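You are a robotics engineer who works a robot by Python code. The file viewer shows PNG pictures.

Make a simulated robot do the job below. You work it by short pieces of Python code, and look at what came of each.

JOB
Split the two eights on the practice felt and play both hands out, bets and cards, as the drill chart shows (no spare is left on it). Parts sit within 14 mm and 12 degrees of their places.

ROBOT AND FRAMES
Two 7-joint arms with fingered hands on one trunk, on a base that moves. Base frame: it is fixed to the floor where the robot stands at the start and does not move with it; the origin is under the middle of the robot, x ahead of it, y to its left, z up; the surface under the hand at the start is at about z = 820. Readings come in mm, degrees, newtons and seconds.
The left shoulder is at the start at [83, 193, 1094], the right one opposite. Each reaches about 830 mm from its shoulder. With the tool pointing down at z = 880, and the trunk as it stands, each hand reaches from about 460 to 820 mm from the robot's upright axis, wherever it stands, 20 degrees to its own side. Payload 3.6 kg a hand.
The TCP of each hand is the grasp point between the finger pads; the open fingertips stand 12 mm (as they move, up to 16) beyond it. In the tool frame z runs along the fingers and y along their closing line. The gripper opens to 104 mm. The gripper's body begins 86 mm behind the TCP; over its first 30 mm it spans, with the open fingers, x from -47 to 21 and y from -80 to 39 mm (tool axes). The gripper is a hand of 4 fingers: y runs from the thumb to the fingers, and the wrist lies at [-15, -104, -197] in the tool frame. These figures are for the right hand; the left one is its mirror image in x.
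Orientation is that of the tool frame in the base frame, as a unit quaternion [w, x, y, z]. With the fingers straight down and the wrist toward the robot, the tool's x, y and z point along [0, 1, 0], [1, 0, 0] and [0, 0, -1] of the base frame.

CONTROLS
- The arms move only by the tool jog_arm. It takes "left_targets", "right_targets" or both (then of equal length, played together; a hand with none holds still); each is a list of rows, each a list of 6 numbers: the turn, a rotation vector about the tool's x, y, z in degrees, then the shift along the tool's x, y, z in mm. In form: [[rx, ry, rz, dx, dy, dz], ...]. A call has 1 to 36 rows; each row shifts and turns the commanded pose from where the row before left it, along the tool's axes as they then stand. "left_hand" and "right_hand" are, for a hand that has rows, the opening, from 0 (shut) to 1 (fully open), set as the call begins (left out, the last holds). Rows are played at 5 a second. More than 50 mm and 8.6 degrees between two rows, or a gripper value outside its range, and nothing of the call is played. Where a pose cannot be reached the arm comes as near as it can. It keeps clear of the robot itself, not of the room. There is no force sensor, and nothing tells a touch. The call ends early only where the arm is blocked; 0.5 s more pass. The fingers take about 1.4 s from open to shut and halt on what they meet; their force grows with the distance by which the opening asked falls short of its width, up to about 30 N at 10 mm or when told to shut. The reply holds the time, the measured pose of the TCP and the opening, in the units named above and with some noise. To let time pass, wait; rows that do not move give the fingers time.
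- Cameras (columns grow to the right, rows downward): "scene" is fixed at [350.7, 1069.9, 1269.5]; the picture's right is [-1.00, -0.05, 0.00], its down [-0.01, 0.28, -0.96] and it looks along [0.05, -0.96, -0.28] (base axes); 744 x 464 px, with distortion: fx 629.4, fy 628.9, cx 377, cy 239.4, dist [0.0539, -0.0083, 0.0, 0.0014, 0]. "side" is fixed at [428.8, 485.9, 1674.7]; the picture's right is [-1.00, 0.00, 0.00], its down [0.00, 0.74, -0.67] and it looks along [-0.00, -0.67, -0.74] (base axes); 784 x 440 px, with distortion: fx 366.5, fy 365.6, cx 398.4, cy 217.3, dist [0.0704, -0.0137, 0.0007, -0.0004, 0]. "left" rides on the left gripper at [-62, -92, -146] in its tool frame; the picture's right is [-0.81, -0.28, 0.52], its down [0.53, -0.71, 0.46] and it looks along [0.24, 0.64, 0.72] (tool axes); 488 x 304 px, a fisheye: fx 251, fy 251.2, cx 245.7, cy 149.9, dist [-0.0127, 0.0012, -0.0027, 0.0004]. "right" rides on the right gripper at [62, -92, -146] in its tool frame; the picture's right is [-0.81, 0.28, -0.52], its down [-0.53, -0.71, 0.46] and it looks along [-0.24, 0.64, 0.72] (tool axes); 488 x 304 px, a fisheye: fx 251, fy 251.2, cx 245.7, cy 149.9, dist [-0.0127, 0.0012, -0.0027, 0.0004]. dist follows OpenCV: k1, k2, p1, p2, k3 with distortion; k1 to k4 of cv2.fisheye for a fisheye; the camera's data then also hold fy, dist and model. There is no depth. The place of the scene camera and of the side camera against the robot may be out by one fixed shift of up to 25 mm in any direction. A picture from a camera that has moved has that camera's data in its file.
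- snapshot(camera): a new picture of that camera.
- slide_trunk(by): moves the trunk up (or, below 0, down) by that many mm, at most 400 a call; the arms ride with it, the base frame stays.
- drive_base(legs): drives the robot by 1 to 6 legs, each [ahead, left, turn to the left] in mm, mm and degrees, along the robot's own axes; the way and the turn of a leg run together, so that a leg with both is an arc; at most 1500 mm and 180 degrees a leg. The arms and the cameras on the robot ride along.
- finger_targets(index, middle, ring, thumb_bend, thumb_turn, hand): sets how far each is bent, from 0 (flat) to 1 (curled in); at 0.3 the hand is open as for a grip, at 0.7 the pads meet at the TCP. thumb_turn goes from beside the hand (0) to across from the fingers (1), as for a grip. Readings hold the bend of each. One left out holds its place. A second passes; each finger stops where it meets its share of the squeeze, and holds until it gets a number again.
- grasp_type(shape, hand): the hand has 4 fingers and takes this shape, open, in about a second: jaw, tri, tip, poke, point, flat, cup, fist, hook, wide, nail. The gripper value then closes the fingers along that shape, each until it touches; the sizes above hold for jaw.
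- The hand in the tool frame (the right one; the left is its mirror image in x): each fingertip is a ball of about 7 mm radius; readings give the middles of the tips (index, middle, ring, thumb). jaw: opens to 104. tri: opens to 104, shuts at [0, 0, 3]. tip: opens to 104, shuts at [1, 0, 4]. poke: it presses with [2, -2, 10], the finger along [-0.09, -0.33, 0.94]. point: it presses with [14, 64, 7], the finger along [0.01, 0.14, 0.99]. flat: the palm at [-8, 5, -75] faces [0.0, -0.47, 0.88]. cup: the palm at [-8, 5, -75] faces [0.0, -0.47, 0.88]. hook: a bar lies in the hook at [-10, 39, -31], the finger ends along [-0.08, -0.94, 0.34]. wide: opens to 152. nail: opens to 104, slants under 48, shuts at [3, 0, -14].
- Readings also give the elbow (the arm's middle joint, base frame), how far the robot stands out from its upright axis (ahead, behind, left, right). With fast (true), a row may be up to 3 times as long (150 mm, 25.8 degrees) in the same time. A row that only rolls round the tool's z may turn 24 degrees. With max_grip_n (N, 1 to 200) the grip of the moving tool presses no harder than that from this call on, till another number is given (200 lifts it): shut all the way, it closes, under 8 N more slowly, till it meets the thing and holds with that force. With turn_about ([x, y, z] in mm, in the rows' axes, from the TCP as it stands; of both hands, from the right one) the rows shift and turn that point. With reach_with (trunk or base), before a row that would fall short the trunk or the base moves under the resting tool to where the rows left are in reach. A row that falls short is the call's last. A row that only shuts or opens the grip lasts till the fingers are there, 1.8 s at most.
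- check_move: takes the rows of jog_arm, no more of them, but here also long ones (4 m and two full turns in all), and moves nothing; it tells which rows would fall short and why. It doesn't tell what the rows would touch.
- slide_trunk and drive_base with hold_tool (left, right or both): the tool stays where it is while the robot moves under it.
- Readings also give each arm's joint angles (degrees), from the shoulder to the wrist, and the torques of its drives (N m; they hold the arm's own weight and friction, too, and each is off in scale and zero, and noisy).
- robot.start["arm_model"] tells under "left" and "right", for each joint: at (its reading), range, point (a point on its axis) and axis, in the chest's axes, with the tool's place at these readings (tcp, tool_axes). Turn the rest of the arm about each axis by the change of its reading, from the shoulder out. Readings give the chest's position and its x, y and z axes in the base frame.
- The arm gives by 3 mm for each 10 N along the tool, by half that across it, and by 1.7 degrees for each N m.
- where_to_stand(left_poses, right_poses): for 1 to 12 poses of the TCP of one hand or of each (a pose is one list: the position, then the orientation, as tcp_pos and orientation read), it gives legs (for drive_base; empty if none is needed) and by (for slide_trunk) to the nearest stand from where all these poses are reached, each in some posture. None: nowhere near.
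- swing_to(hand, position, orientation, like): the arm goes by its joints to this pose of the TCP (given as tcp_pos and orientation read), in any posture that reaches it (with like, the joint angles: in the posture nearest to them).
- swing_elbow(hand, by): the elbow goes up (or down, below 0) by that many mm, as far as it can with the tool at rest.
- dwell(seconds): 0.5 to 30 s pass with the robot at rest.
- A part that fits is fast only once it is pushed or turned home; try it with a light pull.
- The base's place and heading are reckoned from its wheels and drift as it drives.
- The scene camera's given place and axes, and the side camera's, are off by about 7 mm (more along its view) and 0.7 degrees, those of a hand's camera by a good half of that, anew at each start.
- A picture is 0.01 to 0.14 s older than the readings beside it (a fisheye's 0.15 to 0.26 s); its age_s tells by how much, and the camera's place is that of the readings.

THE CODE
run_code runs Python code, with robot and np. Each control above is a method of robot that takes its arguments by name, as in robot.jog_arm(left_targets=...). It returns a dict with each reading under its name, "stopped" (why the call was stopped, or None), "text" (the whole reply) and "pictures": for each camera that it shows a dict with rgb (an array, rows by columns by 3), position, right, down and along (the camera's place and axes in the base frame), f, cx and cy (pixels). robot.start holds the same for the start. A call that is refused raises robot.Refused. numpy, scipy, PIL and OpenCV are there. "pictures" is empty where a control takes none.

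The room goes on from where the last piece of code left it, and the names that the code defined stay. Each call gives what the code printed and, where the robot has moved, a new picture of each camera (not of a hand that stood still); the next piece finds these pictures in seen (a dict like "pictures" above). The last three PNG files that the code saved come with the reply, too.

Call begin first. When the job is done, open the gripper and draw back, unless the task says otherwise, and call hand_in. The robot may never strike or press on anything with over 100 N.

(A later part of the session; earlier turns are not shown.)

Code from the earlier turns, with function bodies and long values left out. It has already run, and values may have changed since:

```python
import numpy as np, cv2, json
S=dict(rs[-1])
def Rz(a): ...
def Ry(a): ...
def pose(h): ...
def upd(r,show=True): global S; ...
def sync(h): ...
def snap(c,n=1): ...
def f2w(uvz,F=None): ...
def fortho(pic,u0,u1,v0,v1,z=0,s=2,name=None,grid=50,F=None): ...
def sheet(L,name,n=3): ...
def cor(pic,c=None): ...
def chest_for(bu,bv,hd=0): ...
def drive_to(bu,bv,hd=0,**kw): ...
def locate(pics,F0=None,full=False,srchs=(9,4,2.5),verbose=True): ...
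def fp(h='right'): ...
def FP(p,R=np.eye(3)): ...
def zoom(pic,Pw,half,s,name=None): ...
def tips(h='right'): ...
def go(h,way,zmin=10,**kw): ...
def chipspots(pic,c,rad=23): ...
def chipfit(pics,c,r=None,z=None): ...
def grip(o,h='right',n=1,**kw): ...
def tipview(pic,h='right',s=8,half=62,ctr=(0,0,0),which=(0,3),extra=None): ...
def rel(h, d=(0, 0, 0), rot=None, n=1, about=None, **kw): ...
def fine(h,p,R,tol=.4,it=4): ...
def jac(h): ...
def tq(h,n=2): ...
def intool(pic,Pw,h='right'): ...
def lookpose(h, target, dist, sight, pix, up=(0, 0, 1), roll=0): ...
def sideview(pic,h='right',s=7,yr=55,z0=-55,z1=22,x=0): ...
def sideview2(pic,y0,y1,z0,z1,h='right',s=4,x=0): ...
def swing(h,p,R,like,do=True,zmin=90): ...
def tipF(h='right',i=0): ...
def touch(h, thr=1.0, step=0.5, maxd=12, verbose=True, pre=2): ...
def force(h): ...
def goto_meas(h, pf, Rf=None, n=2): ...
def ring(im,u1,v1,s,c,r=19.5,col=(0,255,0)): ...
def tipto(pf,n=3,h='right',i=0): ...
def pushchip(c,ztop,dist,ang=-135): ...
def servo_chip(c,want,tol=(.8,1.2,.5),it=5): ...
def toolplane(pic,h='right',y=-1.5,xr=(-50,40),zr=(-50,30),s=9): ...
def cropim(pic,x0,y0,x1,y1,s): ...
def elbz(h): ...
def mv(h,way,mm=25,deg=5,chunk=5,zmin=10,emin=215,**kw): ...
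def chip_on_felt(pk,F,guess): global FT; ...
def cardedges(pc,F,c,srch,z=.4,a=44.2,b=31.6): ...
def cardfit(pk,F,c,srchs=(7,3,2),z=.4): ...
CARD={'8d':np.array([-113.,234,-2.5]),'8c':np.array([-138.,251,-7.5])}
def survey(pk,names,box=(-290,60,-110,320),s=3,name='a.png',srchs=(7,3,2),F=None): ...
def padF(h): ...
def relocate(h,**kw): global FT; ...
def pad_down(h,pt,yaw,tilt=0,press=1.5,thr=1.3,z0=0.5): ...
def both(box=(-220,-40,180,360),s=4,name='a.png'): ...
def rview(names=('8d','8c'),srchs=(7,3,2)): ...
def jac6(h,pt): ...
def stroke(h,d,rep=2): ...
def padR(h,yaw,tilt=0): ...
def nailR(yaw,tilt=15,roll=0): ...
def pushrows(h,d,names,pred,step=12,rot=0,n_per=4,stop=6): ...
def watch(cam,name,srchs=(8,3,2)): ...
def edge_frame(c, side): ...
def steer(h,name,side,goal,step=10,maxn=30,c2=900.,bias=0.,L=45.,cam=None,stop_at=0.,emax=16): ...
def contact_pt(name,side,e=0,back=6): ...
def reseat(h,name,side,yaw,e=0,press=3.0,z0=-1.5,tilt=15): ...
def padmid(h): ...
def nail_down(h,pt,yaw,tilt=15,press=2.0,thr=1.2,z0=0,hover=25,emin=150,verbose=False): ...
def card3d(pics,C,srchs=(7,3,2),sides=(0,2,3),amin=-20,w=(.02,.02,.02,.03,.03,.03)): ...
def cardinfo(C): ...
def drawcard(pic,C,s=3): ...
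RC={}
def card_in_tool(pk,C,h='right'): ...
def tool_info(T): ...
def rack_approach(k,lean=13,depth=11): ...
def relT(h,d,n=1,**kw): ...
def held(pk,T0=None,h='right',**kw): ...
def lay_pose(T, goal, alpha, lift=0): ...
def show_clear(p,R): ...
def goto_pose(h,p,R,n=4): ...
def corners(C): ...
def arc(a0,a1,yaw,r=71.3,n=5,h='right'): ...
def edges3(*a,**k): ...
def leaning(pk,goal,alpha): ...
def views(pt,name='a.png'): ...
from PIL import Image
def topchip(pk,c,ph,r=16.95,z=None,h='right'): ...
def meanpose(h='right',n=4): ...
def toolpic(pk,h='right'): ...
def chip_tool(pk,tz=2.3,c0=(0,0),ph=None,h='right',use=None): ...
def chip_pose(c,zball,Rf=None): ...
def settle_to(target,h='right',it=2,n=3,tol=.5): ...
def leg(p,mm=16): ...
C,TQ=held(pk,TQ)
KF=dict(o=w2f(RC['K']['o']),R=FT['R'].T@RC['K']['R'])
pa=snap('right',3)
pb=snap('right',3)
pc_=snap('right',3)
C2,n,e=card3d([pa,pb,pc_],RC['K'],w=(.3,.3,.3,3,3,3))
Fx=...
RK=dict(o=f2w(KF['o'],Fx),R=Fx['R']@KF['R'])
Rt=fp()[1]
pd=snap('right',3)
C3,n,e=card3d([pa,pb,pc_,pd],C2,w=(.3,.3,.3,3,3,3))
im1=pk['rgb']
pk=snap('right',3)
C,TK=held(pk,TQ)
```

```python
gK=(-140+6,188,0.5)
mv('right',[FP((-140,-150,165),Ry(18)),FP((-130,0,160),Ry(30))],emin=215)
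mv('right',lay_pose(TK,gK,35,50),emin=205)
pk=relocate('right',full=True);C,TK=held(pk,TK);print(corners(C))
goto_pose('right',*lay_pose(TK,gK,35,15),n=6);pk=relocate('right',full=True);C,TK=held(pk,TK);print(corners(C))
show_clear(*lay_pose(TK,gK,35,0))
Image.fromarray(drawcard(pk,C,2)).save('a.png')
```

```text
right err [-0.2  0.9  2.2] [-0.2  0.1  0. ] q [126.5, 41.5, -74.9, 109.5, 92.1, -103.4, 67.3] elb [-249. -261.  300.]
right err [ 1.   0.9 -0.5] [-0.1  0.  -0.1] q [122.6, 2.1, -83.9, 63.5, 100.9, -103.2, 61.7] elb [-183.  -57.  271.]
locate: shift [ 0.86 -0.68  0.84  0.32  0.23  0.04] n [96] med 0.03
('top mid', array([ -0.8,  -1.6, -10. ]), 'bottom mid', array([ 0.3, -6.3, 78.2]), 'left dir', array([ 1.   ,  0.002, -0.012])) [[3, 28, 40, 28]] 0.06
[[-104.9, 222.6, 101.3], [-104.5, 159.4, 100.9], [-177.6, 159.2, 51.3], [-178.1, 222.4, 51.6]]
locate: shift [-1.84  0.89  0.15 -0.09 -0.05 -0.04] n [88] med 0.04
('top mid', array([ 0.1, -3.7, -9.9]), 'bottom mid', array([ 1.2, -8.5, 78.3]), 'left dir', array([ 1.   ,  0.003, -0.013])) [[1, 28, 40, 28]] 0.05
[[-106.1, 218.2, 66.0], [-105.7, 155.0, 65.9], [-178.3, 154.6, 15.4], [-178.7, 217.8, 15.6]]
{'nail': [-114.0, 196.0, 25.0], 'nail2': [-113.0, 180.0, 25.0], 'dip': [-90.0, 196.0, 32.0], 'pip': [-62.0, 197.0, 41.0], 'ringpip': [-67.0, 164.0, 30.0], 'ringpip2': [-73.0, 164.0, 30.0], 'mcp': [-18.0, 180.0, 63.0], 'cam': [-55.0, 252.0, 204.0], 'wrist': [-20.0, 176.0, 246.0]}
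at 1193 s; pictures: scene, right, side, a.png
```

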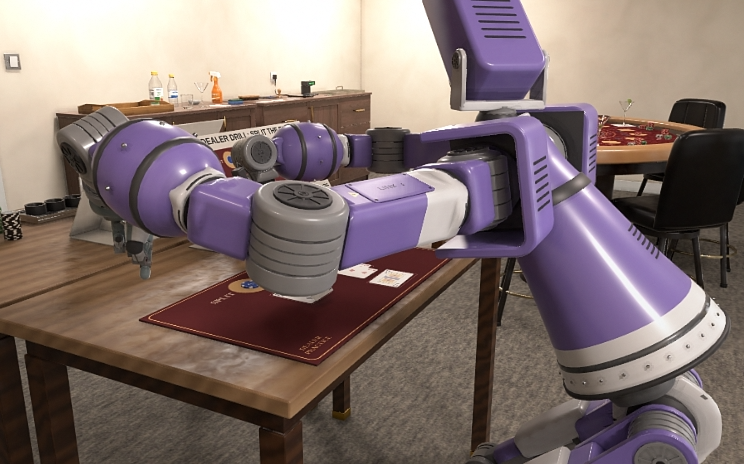

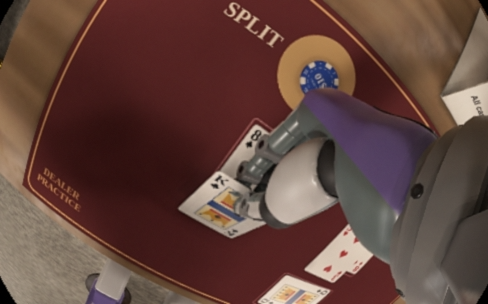

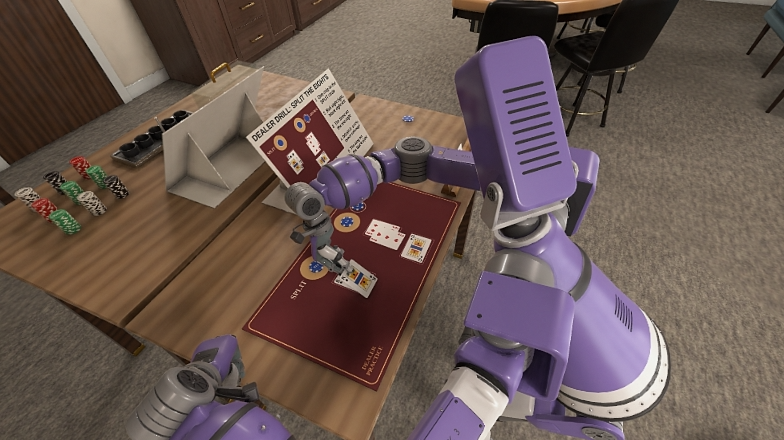

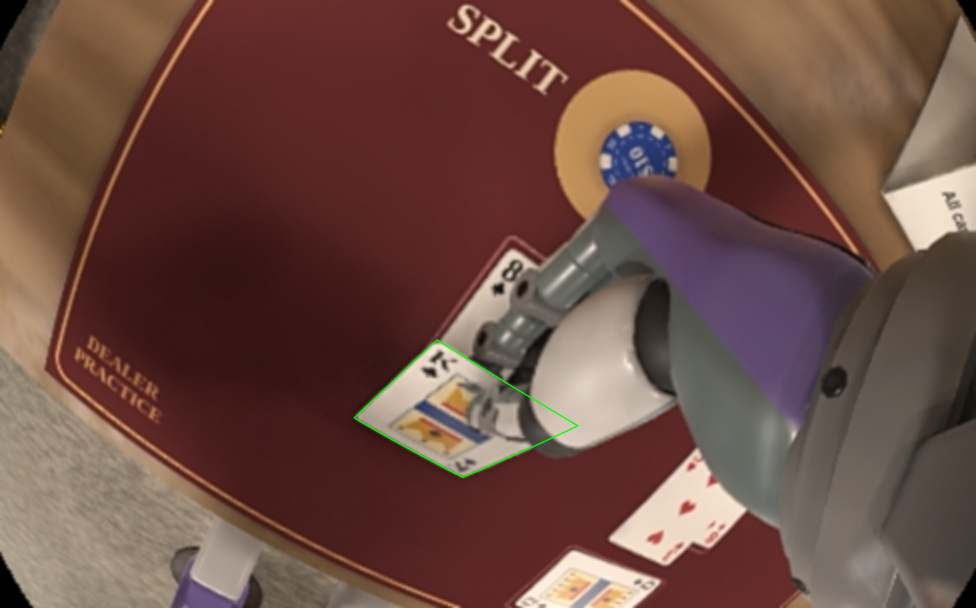

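```python
goto_pose('right',*lay_pose(TK,gK,35,3),n=5);pk=relocate('right',full=True);C,TK=held(pk,TK);cs=np.array(corners(C));print(cs.tolist())
b=cs[2:].mean(0);want=np.r_[np.array(gK[:2])-44.2*Rz(gK[2])[:2,0],0.0];print(want-b)
rel('right',want-b,n=3)
arc(35,26,0.5,r=74.8);pk=relocate('right',full=True);C=leaning(pk,gK,26);im1=drawcard(pk,C)[300:,400:1100];show_clear(*pose('right'))
arc(26,20,0.5,r=74.8);pk=relocate('right',full=True);C=leaning(pk,gK,20);im2=drawcard(pk,C)[300:,400:1100];show_clear(*pose('right'))
sheet([im1,im2],'a.png',2)
```

```text
locate: shift [ 0.2   0.34  0.36 -0.05  0.04  0.11] n [84] med 0.02
('top mid', array([  1.5,  -3. , -10.4]), 'bottom mid', array([ 2.7, -8. , 77.9]), 'left dir', array([ 1.   ,  0.004, -0.013])) [[1, 28, 40, 28]] 0.06
[[-105.8, 220.2, 54.5], [-105.2, 157.0, 54.7], [-177.7, 156.1, 4.1], [-178.3, 219.3, 3.9]]
[-0.198317   -0.08571287 -4.        ]
locate: shift [ 0.45 -0.13 -0.28  0.1  -0.13 -0.03] n [79] med 0.04
[[-98.2, 220.0, 40.1], [-97.8, 156.8, 39.8], [-177.7, 156.3, 1.9], [-178.1, 219.5, 2.2]] [[4, 28, 40, 20]] 0.05
{'nail': [-108.0, 195.0, 16.0], 'nail2': [-108.0, 179.0, 16.0], 'dip': [-84.0, 196.0, 23.0], 'pip': [-57.0, 196.0, 32.0], 'ringpip': [-61.0, 163.0, 21.0], 'ringpip2': [-68.0, 163.0, 21.0], 'mcp': [-13.0, 180.0, 54.0], 'cam': [-49.0, 252.0, 195.0], 'wrist': [-15.0, 176.0, 237.0]}
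locate: shift [ 1.22  0.59 -0.02  0.05  0.05  0.01] n [78] med 0.03
[[-95.3, 218.2, 30.0], [-95.4, 155.0, 29.9], [-179.1, 155.1, 1.4], [-179.0, 218.3, 1.5]] [[4, 28, 40, 15]] 0.05
{'nail': [-107.0, 193.0, 9.0], 'nail2': [-107.0, 177.0, 9.0], 'dip': [-83.0, 194.0, 16.0], 'pip': [-56.0, 195.0, 25.0], 'ringpip': [-60.0, 161.0, 13.0], 'ringpip2': [-67.0, 161.0, 13.0], 'mcp': [-12.0, 178.0, 47.0], 'cam': [-48.0, 250.0, 188.0], 'wrist': [-14.0, 174.0, 229.0]}
at 1199 s; pictures: scene, right, side, a.png
```

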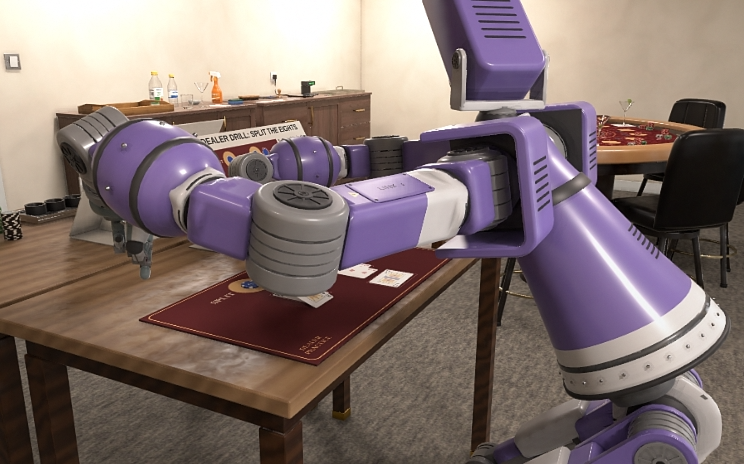

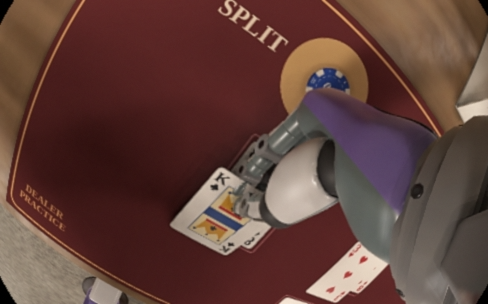

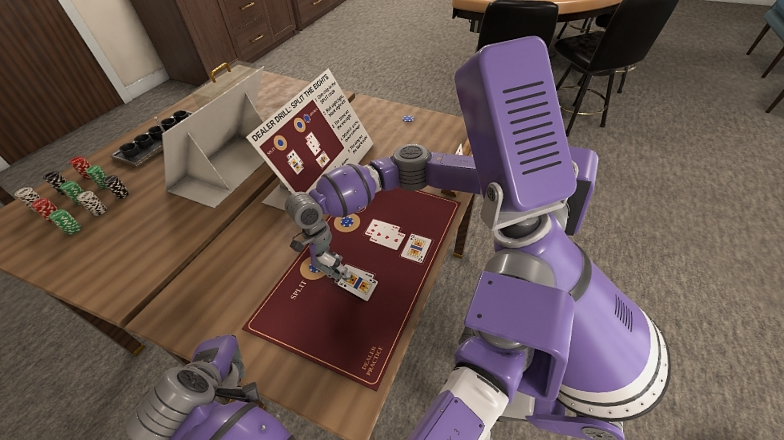

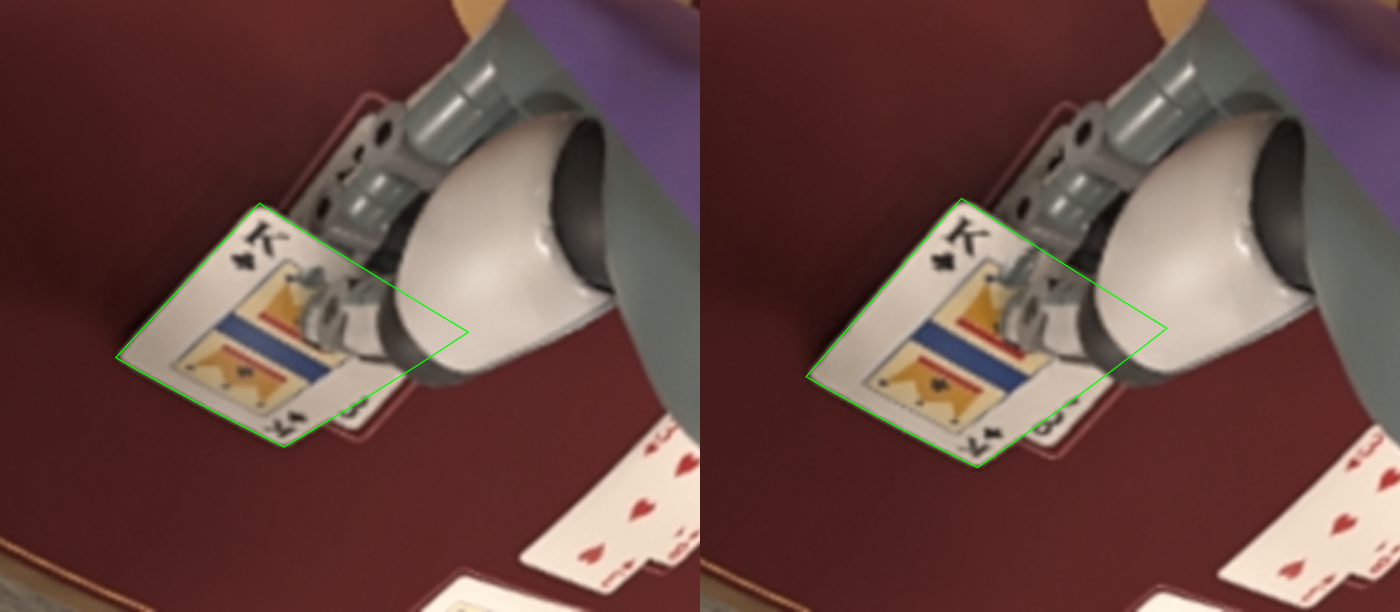

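```python
upd(robot.finger_targets(thumb_bend=0.58,hand='right'))
rel('right',(27,0,0),n=4)
pk=snap('right',1);im1=cv2.resize(pk['rgb'],None,fx=3,fy=3,interpolation=cv2.INTER_CUBIC)[300:,300:1100]
rel('right',(6,0,8),n=2);rel('right',(0,0,55),n=4);upd(robot.dwell(seconds=.6))
pk=snap('right',3);CARD['K']=np.array([-141,187,0.]);F=survey(pk,['K'],box=(-220,50,90,290),s=4,name='b.png',srchs=(10,4,2))
Image.fromarray(im1).save('a.png')
```

```text
locate: shift [-1.37 -0.42  0.91 -0.08  0.03 -0.01] n [81] med 0.04
K [-135.5  189.9    2.1] [9, 28, 40, 7] off target [4.5 1.9 2.1]
at 1204 s; pictures: scene, right, side, b.png, a.png
```

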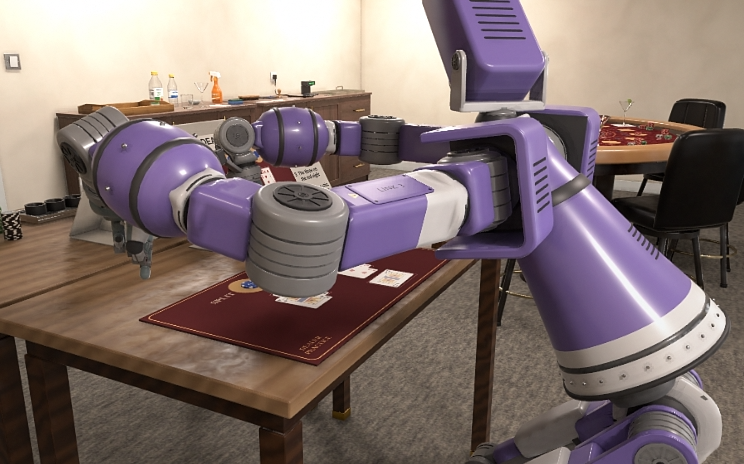

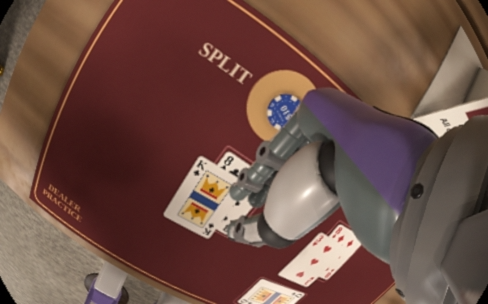

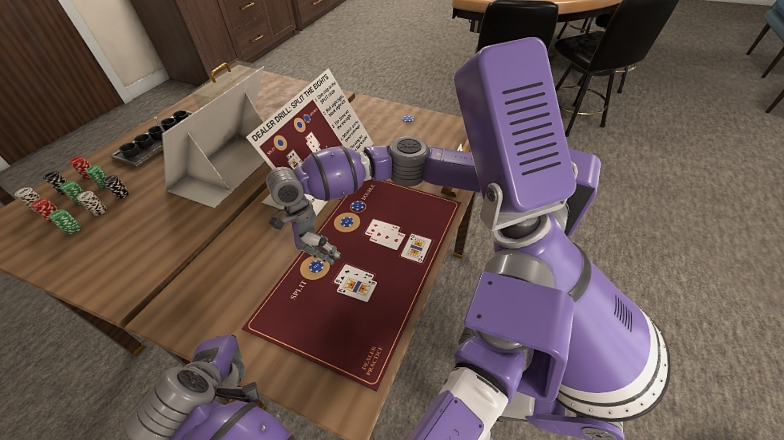

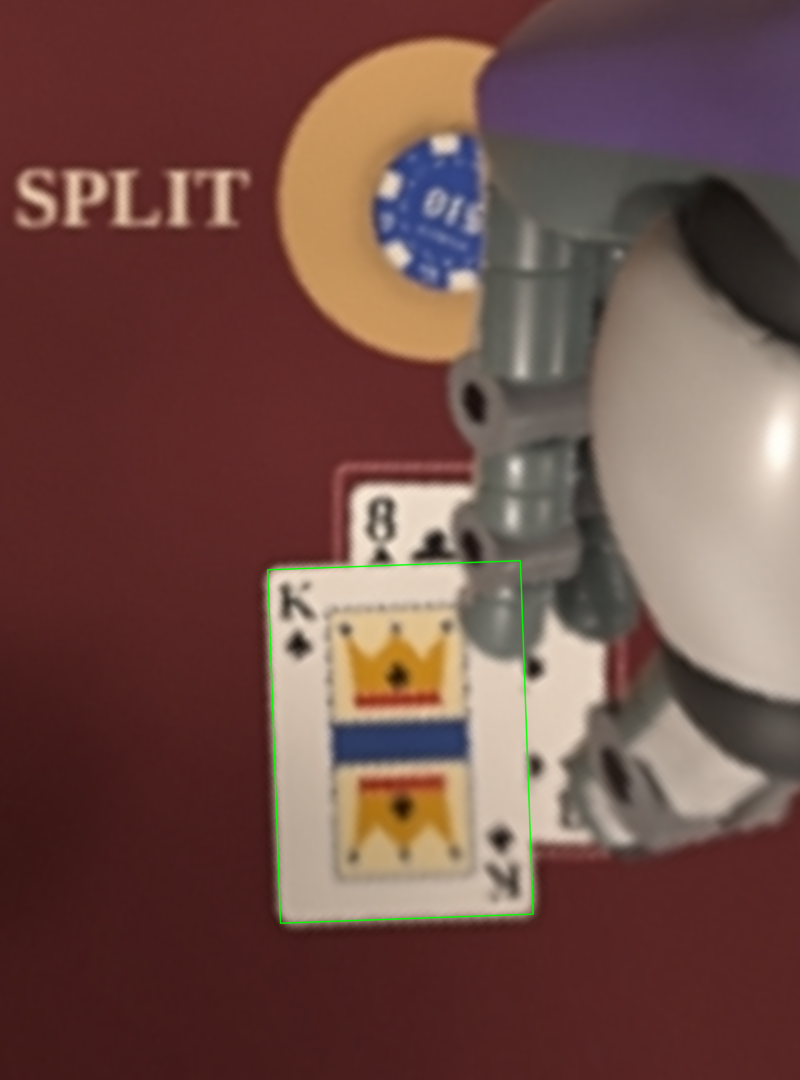

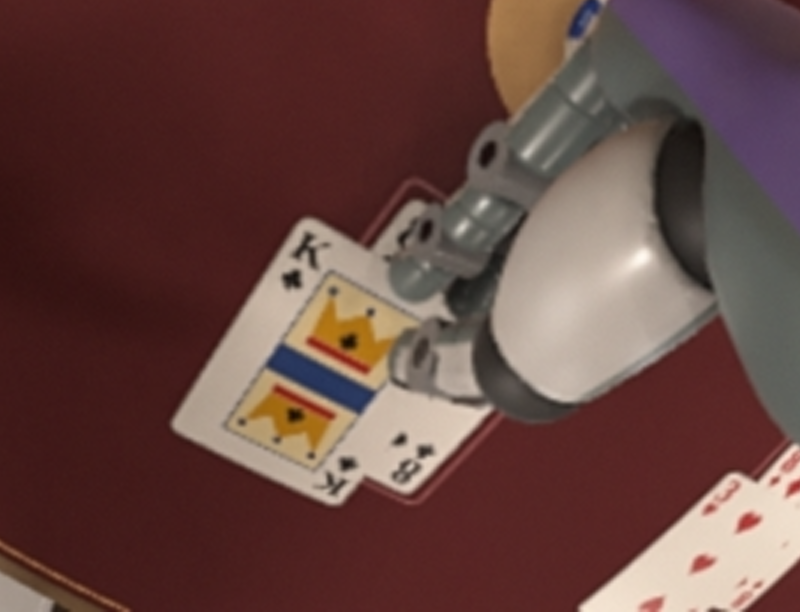

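```python
mv('right',[FP((-100,120,150),Ry(30)),FP((-90,-30,170),Rz(10)@Ry(10))],emin=215);upd(robot.dwell(seconds=.8))
pk=snap('right',5);F=survey(pk,['8d','3','Q','8c','K'],box=(-297,65,-222,402),s=2.2,name='a.png')
for k,g in (('split',(0,180)),('bet',(0,0)),('double',(0,-72))):
    try: print(k,chip_on_felt(pk,F,g))
    except Exception as e: print(k,'hidden',e)
mv('right',FP((-110,-230,200),Rz(-10)@Ry(-10)),emin=215);upd(robot.dwell(seconds=.8))
pk2=snap('right',6);Image.fromarray(pk2['rgb']).resize((1464,912),Image.LANCZOS).save('b.png')
ps=snap('side',6);Image.fromarray(ps['rgb'][50:400,220:520]).resize((1200,1400),Image.LANCZOS).save('c.png')
```

```text
right err [ 0.3 -1.4 -0. ] [ 0.2  0.1 -0. ] q [135.9, 51.9, -83.0, 117.1, 83.1, -86.2, 54.8] elb [-290. -302.  320.]
locate: shift [-2.05 -0.95 -2.64 -0.15  0.04  0.06] n [167] med 0.08
8d [-114.1  -12.8    2.4] [28, 9, 9, 40] off target [ 0.9 -2.8  2.4]
3 [-139.     5.9   -1.2] [6, 28, 40, 12] off target [ 1.  -2.1 -1.2]
Q [-231.2    7.6   92. ] [28, 13, 20, 40] off target [1.8 0.  2. ]
8c [-115.9  170.1   -0.5] [28, 7, 8, 40] off target [-0.9  0.1 -0.5]
K [-135.4  189.5    2.4] [9, 28, 40, 6] off target [4.6 1.5 2.4]
split (array([ -3.2, 177.3]), np.float64(17.0), [6], np.float64(0.06))
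bet (array([-0.2,  0.1]), np.float64(17.09), [6], np.float64(0.07))
double hidden too many indices for array: array is 1-dimensional, but 2 were indexed
right err [ 0.4 -1.7  2. ] [-0.2  0.1  0.3] q [133.5, 88.6, -77.2, 129.1, 69.1, -77.2, 50.0] elb [-467. -383.  282.]
at 1212 s; pictures: scene, right, side, a.png, b.png, c.png
```

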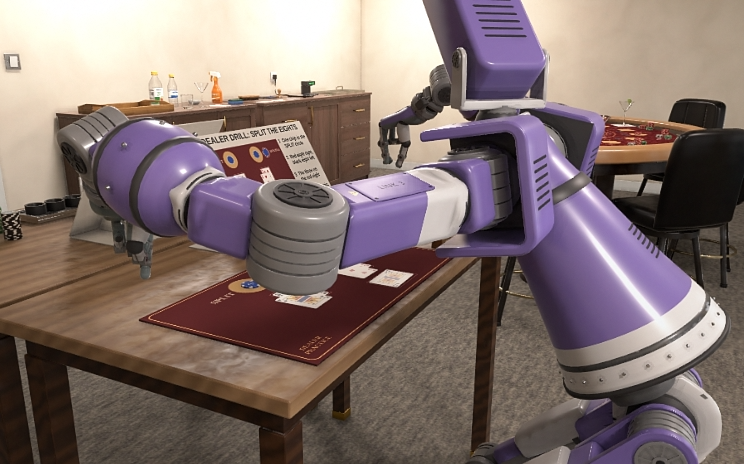

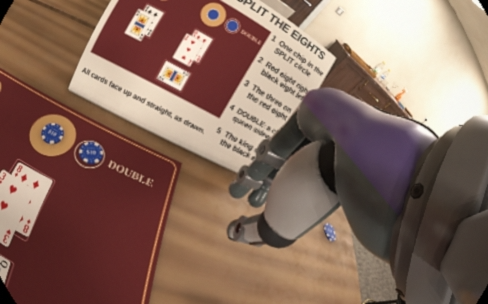

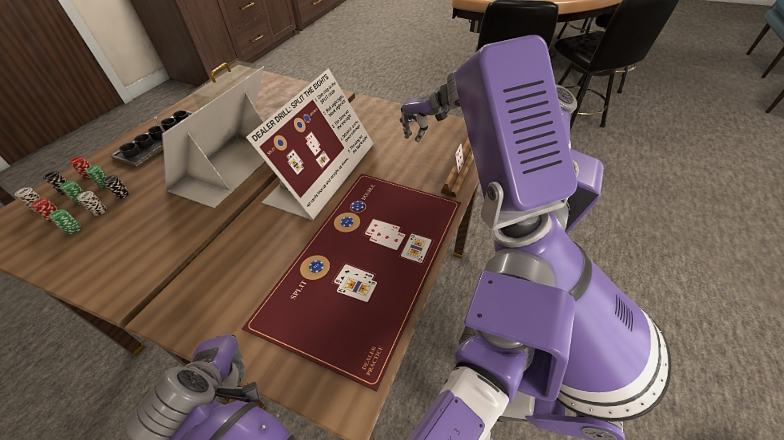

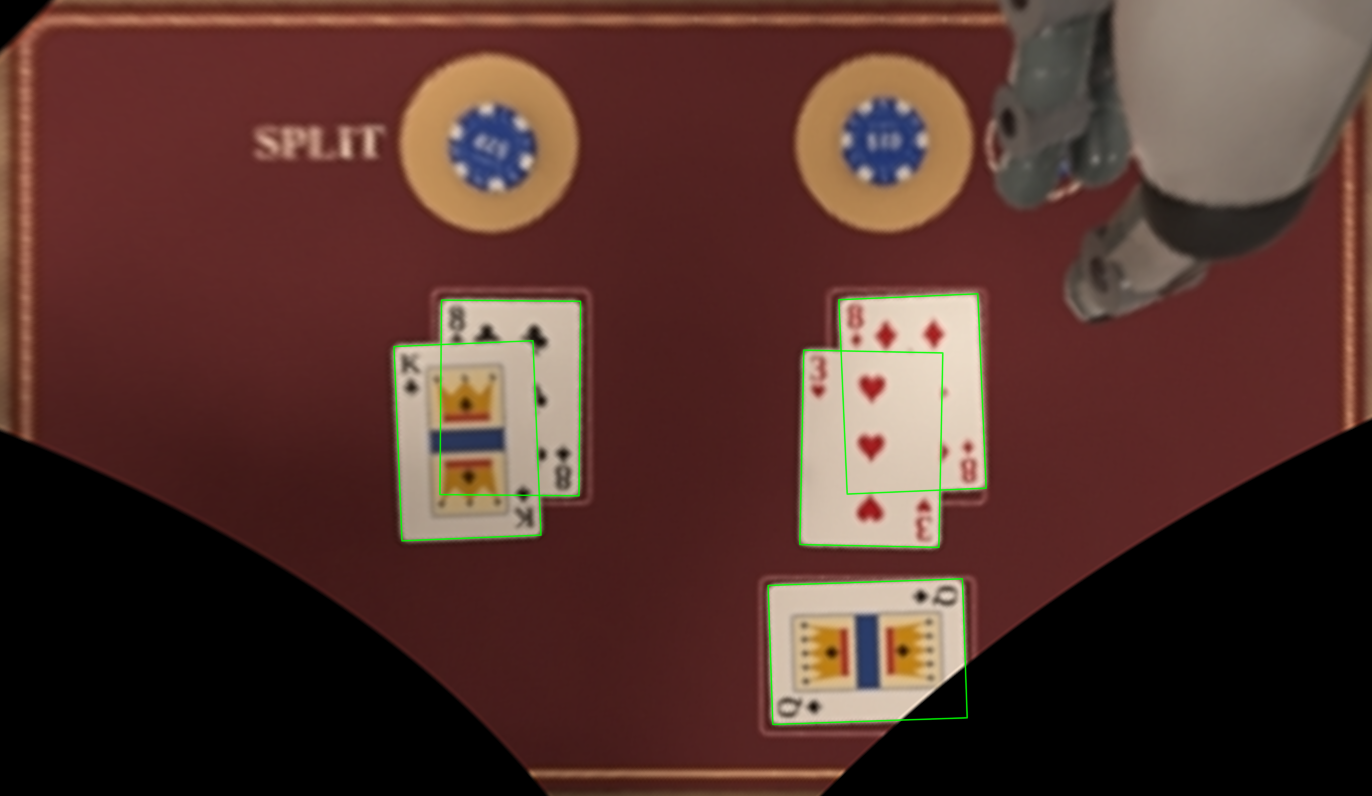

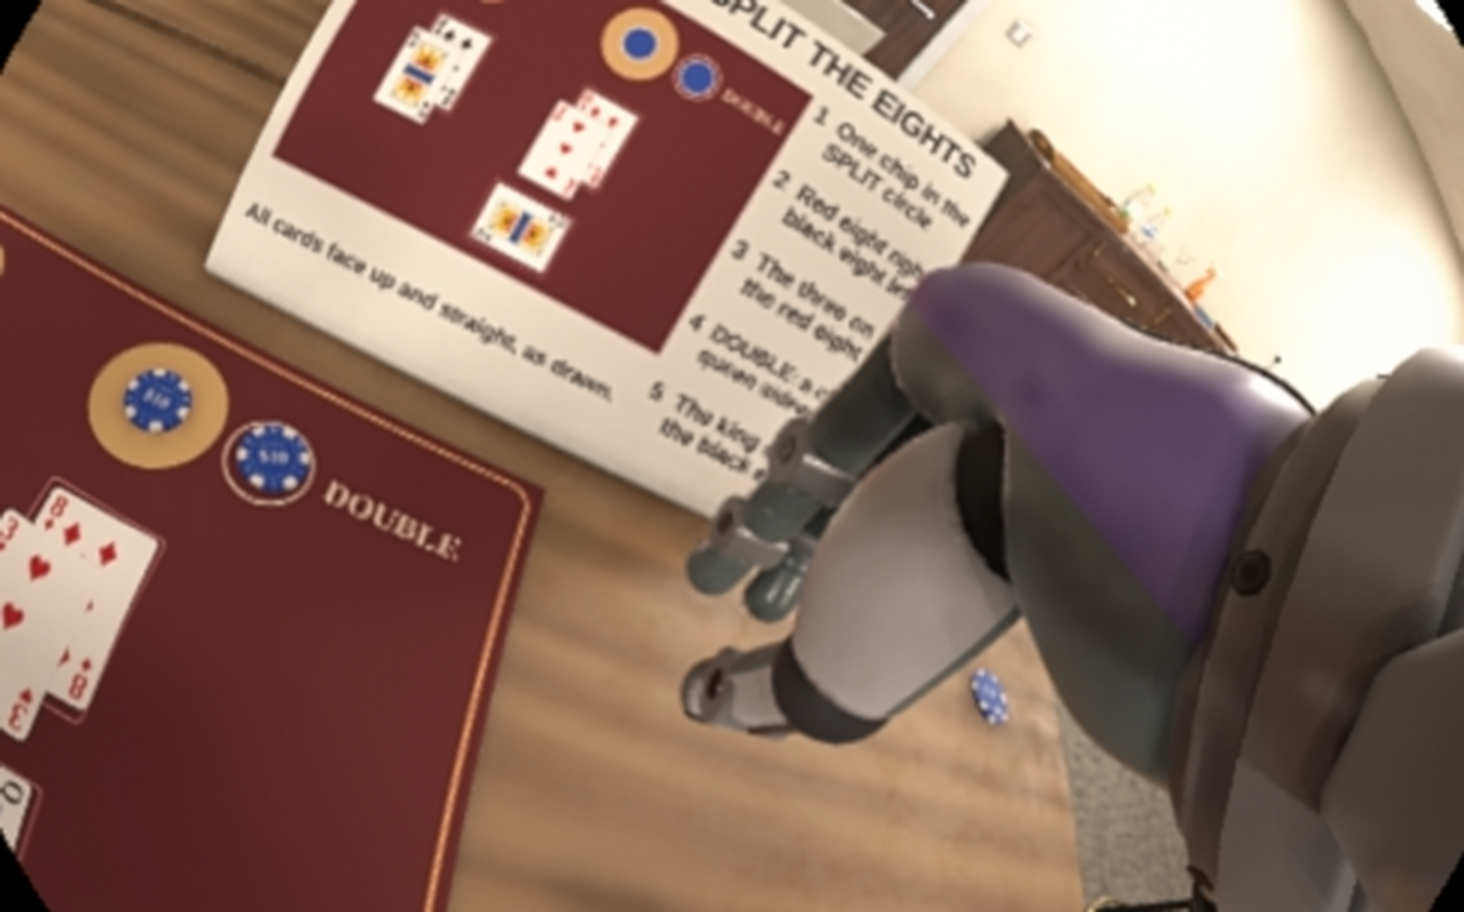

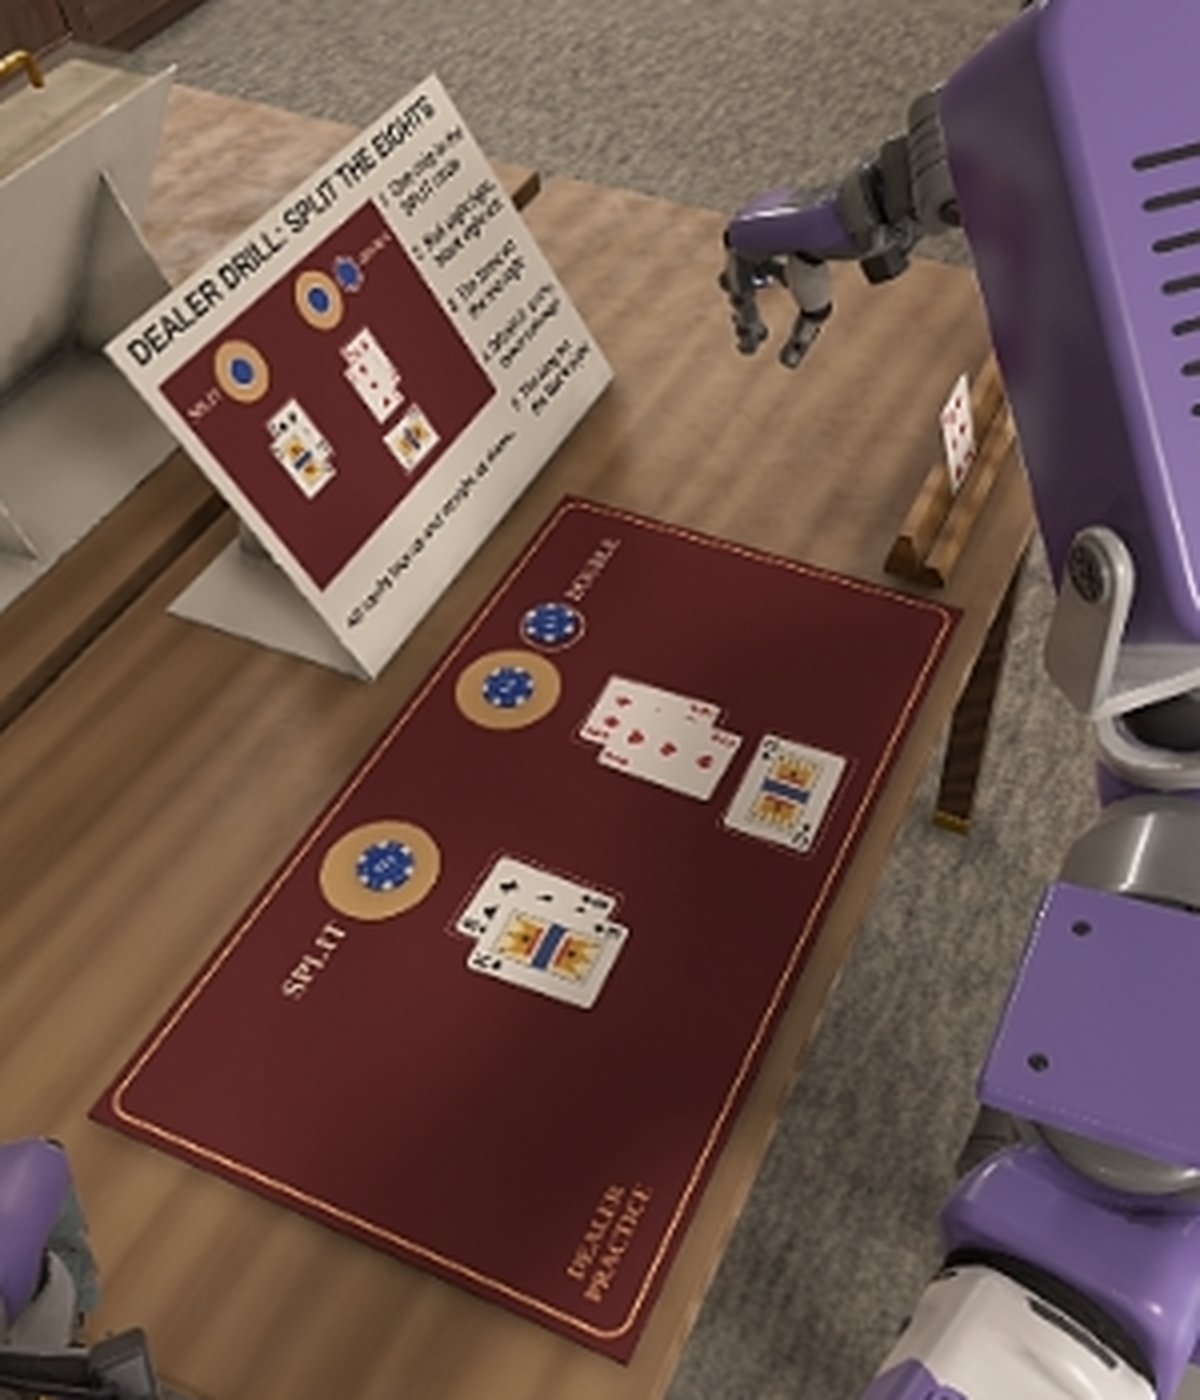

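```python
F2=locate(pk2,full=True);print('double',chip_on_felt(pk2,F2,(2,-73)))
mv('right',FP((-30,-540,130),Rz(-50)),emin=215);upd(robot.dwell(seconds=.8))
pk3=snap('right',5);im=fortho(cor(pk3),0,100,-650,-550,2,7,grid=10)
sheet([im,cv2.resize(pk3['rgb'],(1124,700),interpolation=cv2.INTER_CUBIC)],'a.png',2)
mv('right',FP((-130,-300,220),Rz(0)),emin=215)
upd(robot.grasp_type(shape='jaw',hand='right'));upd(robot.grasp_type(shape='jaw',hand='left'))
grip(1.0,'right',n=4,max_grip_n=200);grip(1.0,'left',n=4)
mv('left',FP((-110,500,220),Rz(-40)),emin=150)
r=upd(robot.drive_base(legs=[[-220,0,0]]));print(r['stopped'],S['robot x, y, heading']);sync('left');sync('right')
upd(robot.dwell(seconds=2))
ps=snap('side',6);Image.fromarray(ps['rgb'][50:400,220:540]).resize((1120,1225),Image.LANCZOS).save('c.png')
print(S['left_opening'],S['right_opening'],fp('left')[0].round(),fp('right')[0].round())
```

```text
locate: shift [ 0.14 -1.41 -1.37 -0.26 -0.02 -0.54] n [112] med 0.06
double (array([  2.4, -73.4]), np.float64(17.2), [6], np.float64(0.08))
right err [ 2.7  1.  -0.6] [0.3 0.1 0.1] q [122.2, 69.7, -76.5, 54.1, 61.9, -69.5, 34.4] elb [-370. -357.  279.]
right err [-0.6  1.6  0.6] [ 0.   0.1 -0.1] q [123.6, 91.1, -63.0, 111.7, 87.6, -81.3, 20.2] elb [-486. -382.  285.]
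grip 1.0 103.7 [0.3, 0.3, 0.3, 0.33, 0.97] [5.9, 58.3, 3.2] [-0.2, -60.0, 1.2]
grip 1.0 96.1 [0.31, 0.3, 0.3, 0.36, 0.97] [-5.9, 57.7, 3.1] [-1.4, -58.8, 1.3]
left err [ 1.  -2.7  1.4] [-0.2  0.   0. ] q [118.8, 84.6, -59.1, 98.9, 108.7, -82.4, -21.3] elb [-435.  621.  286.]
None [-100.6, 179.6, -25.1]
96.2 103.7 [-323.  500.  221.] [-345. -297.  219.]
at 1231 s; pictures: scene, right, left, side, a.png, c.png
```

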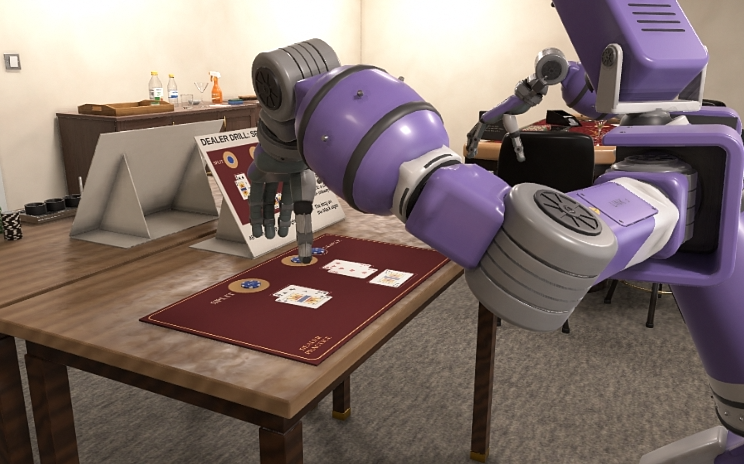

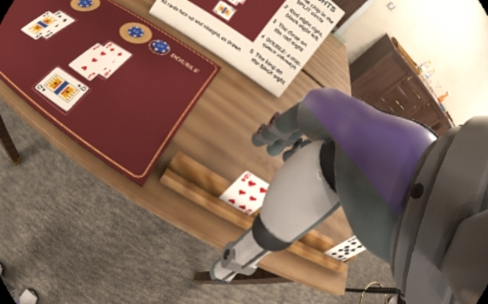

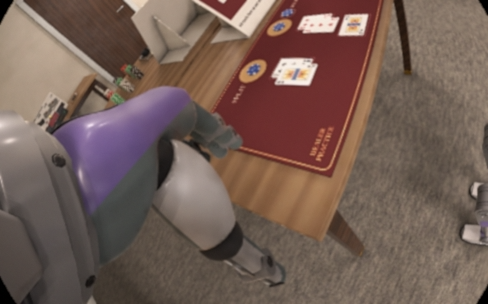

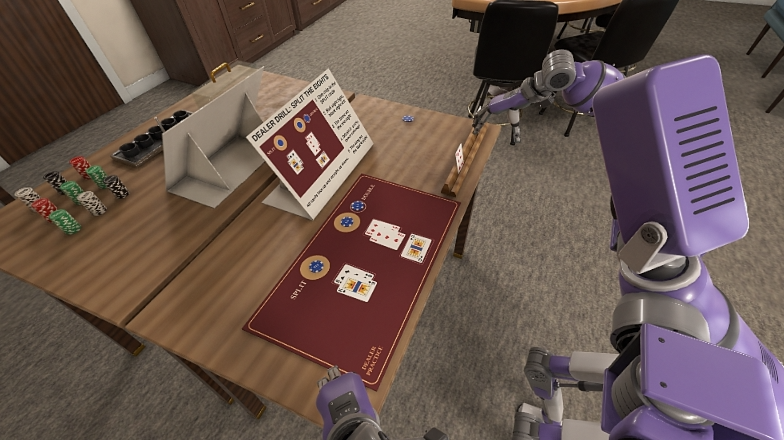

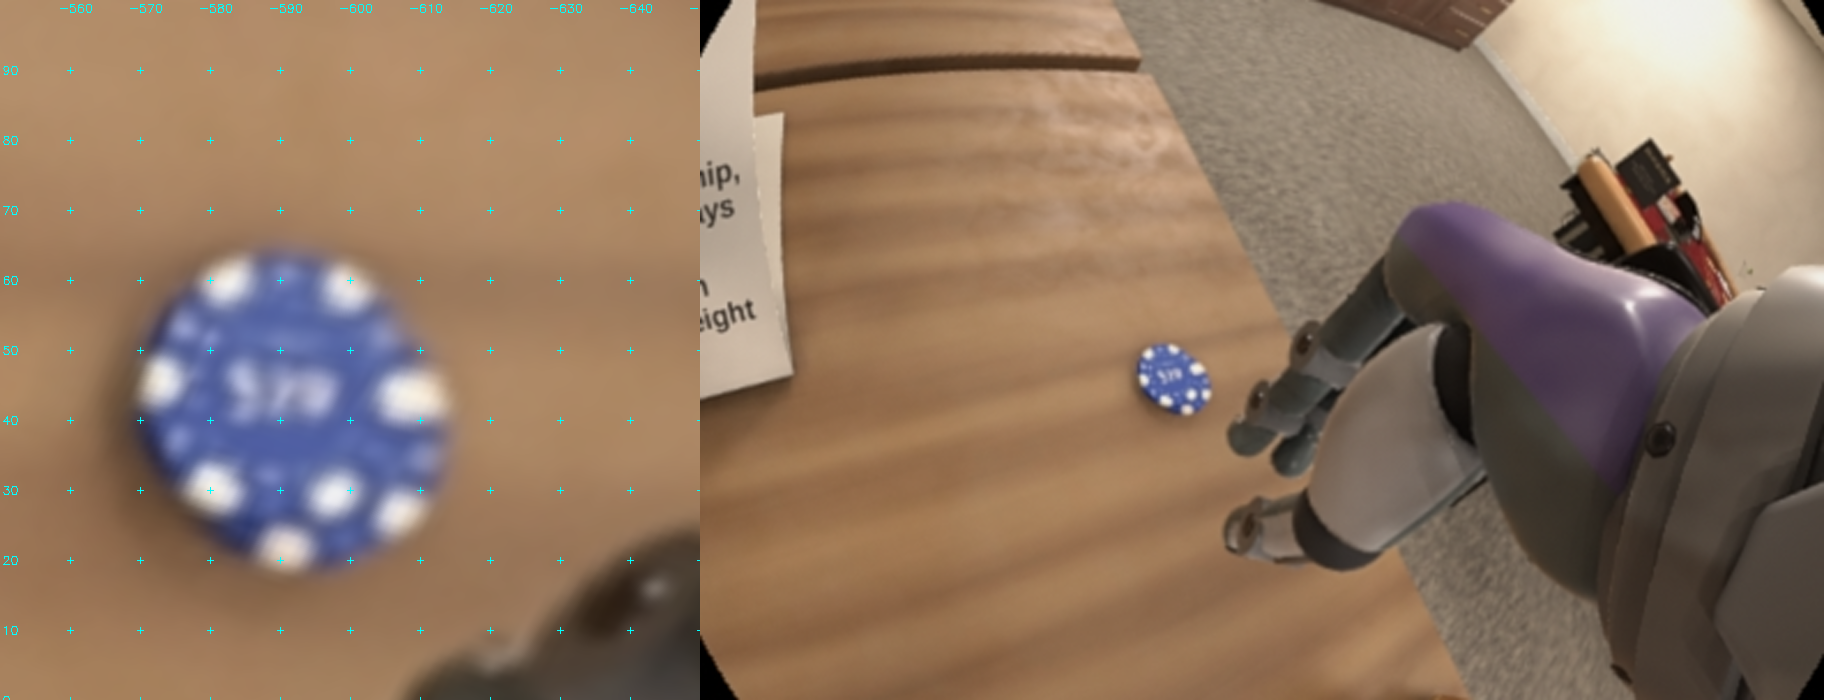

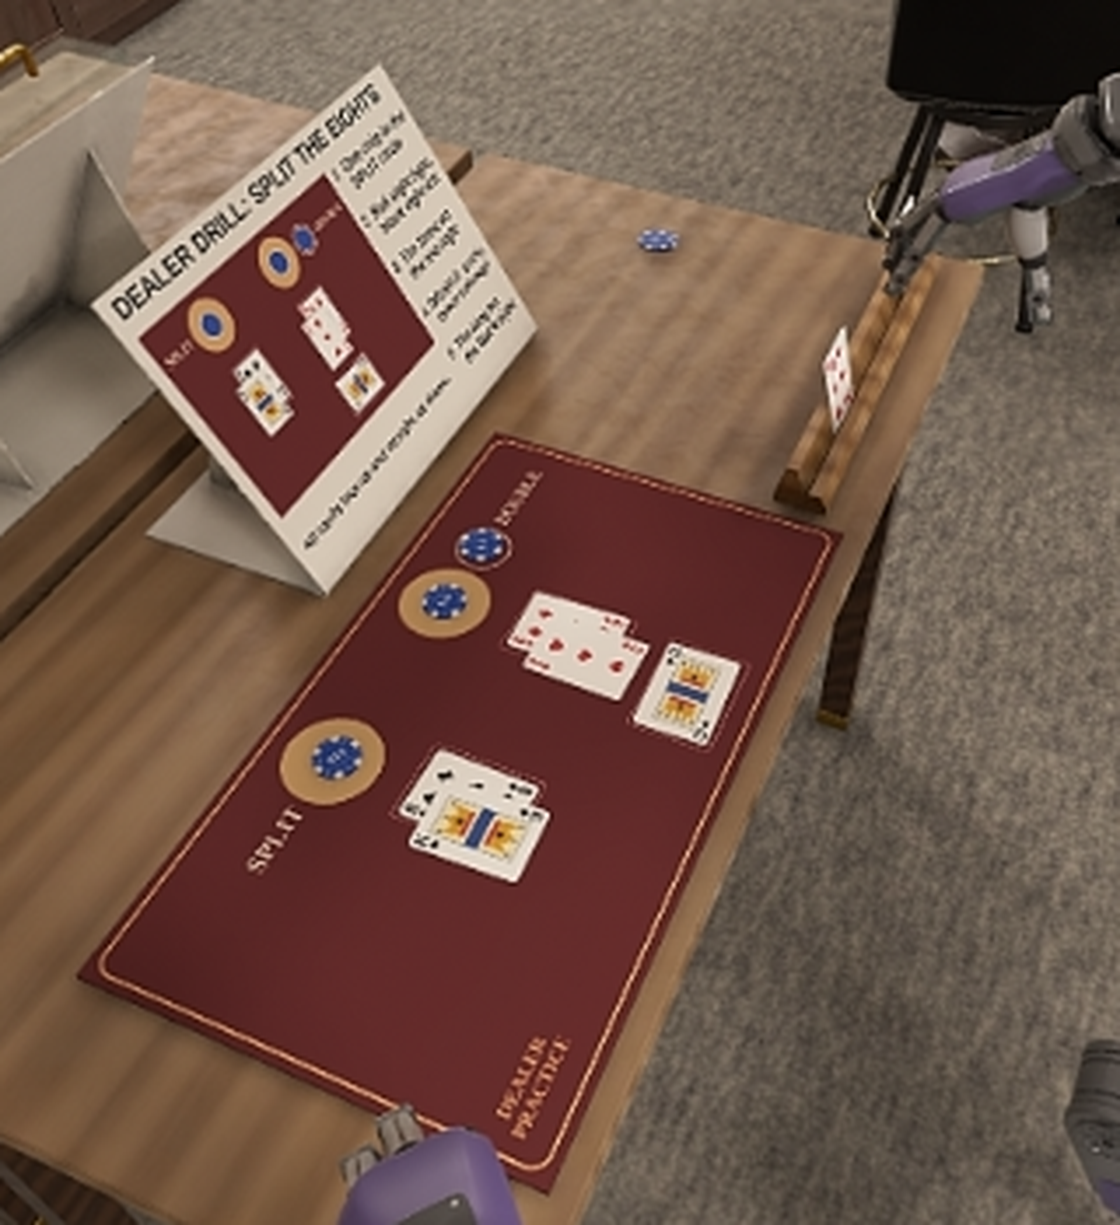

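Request:
hand_in()

```text
Handed in.
```

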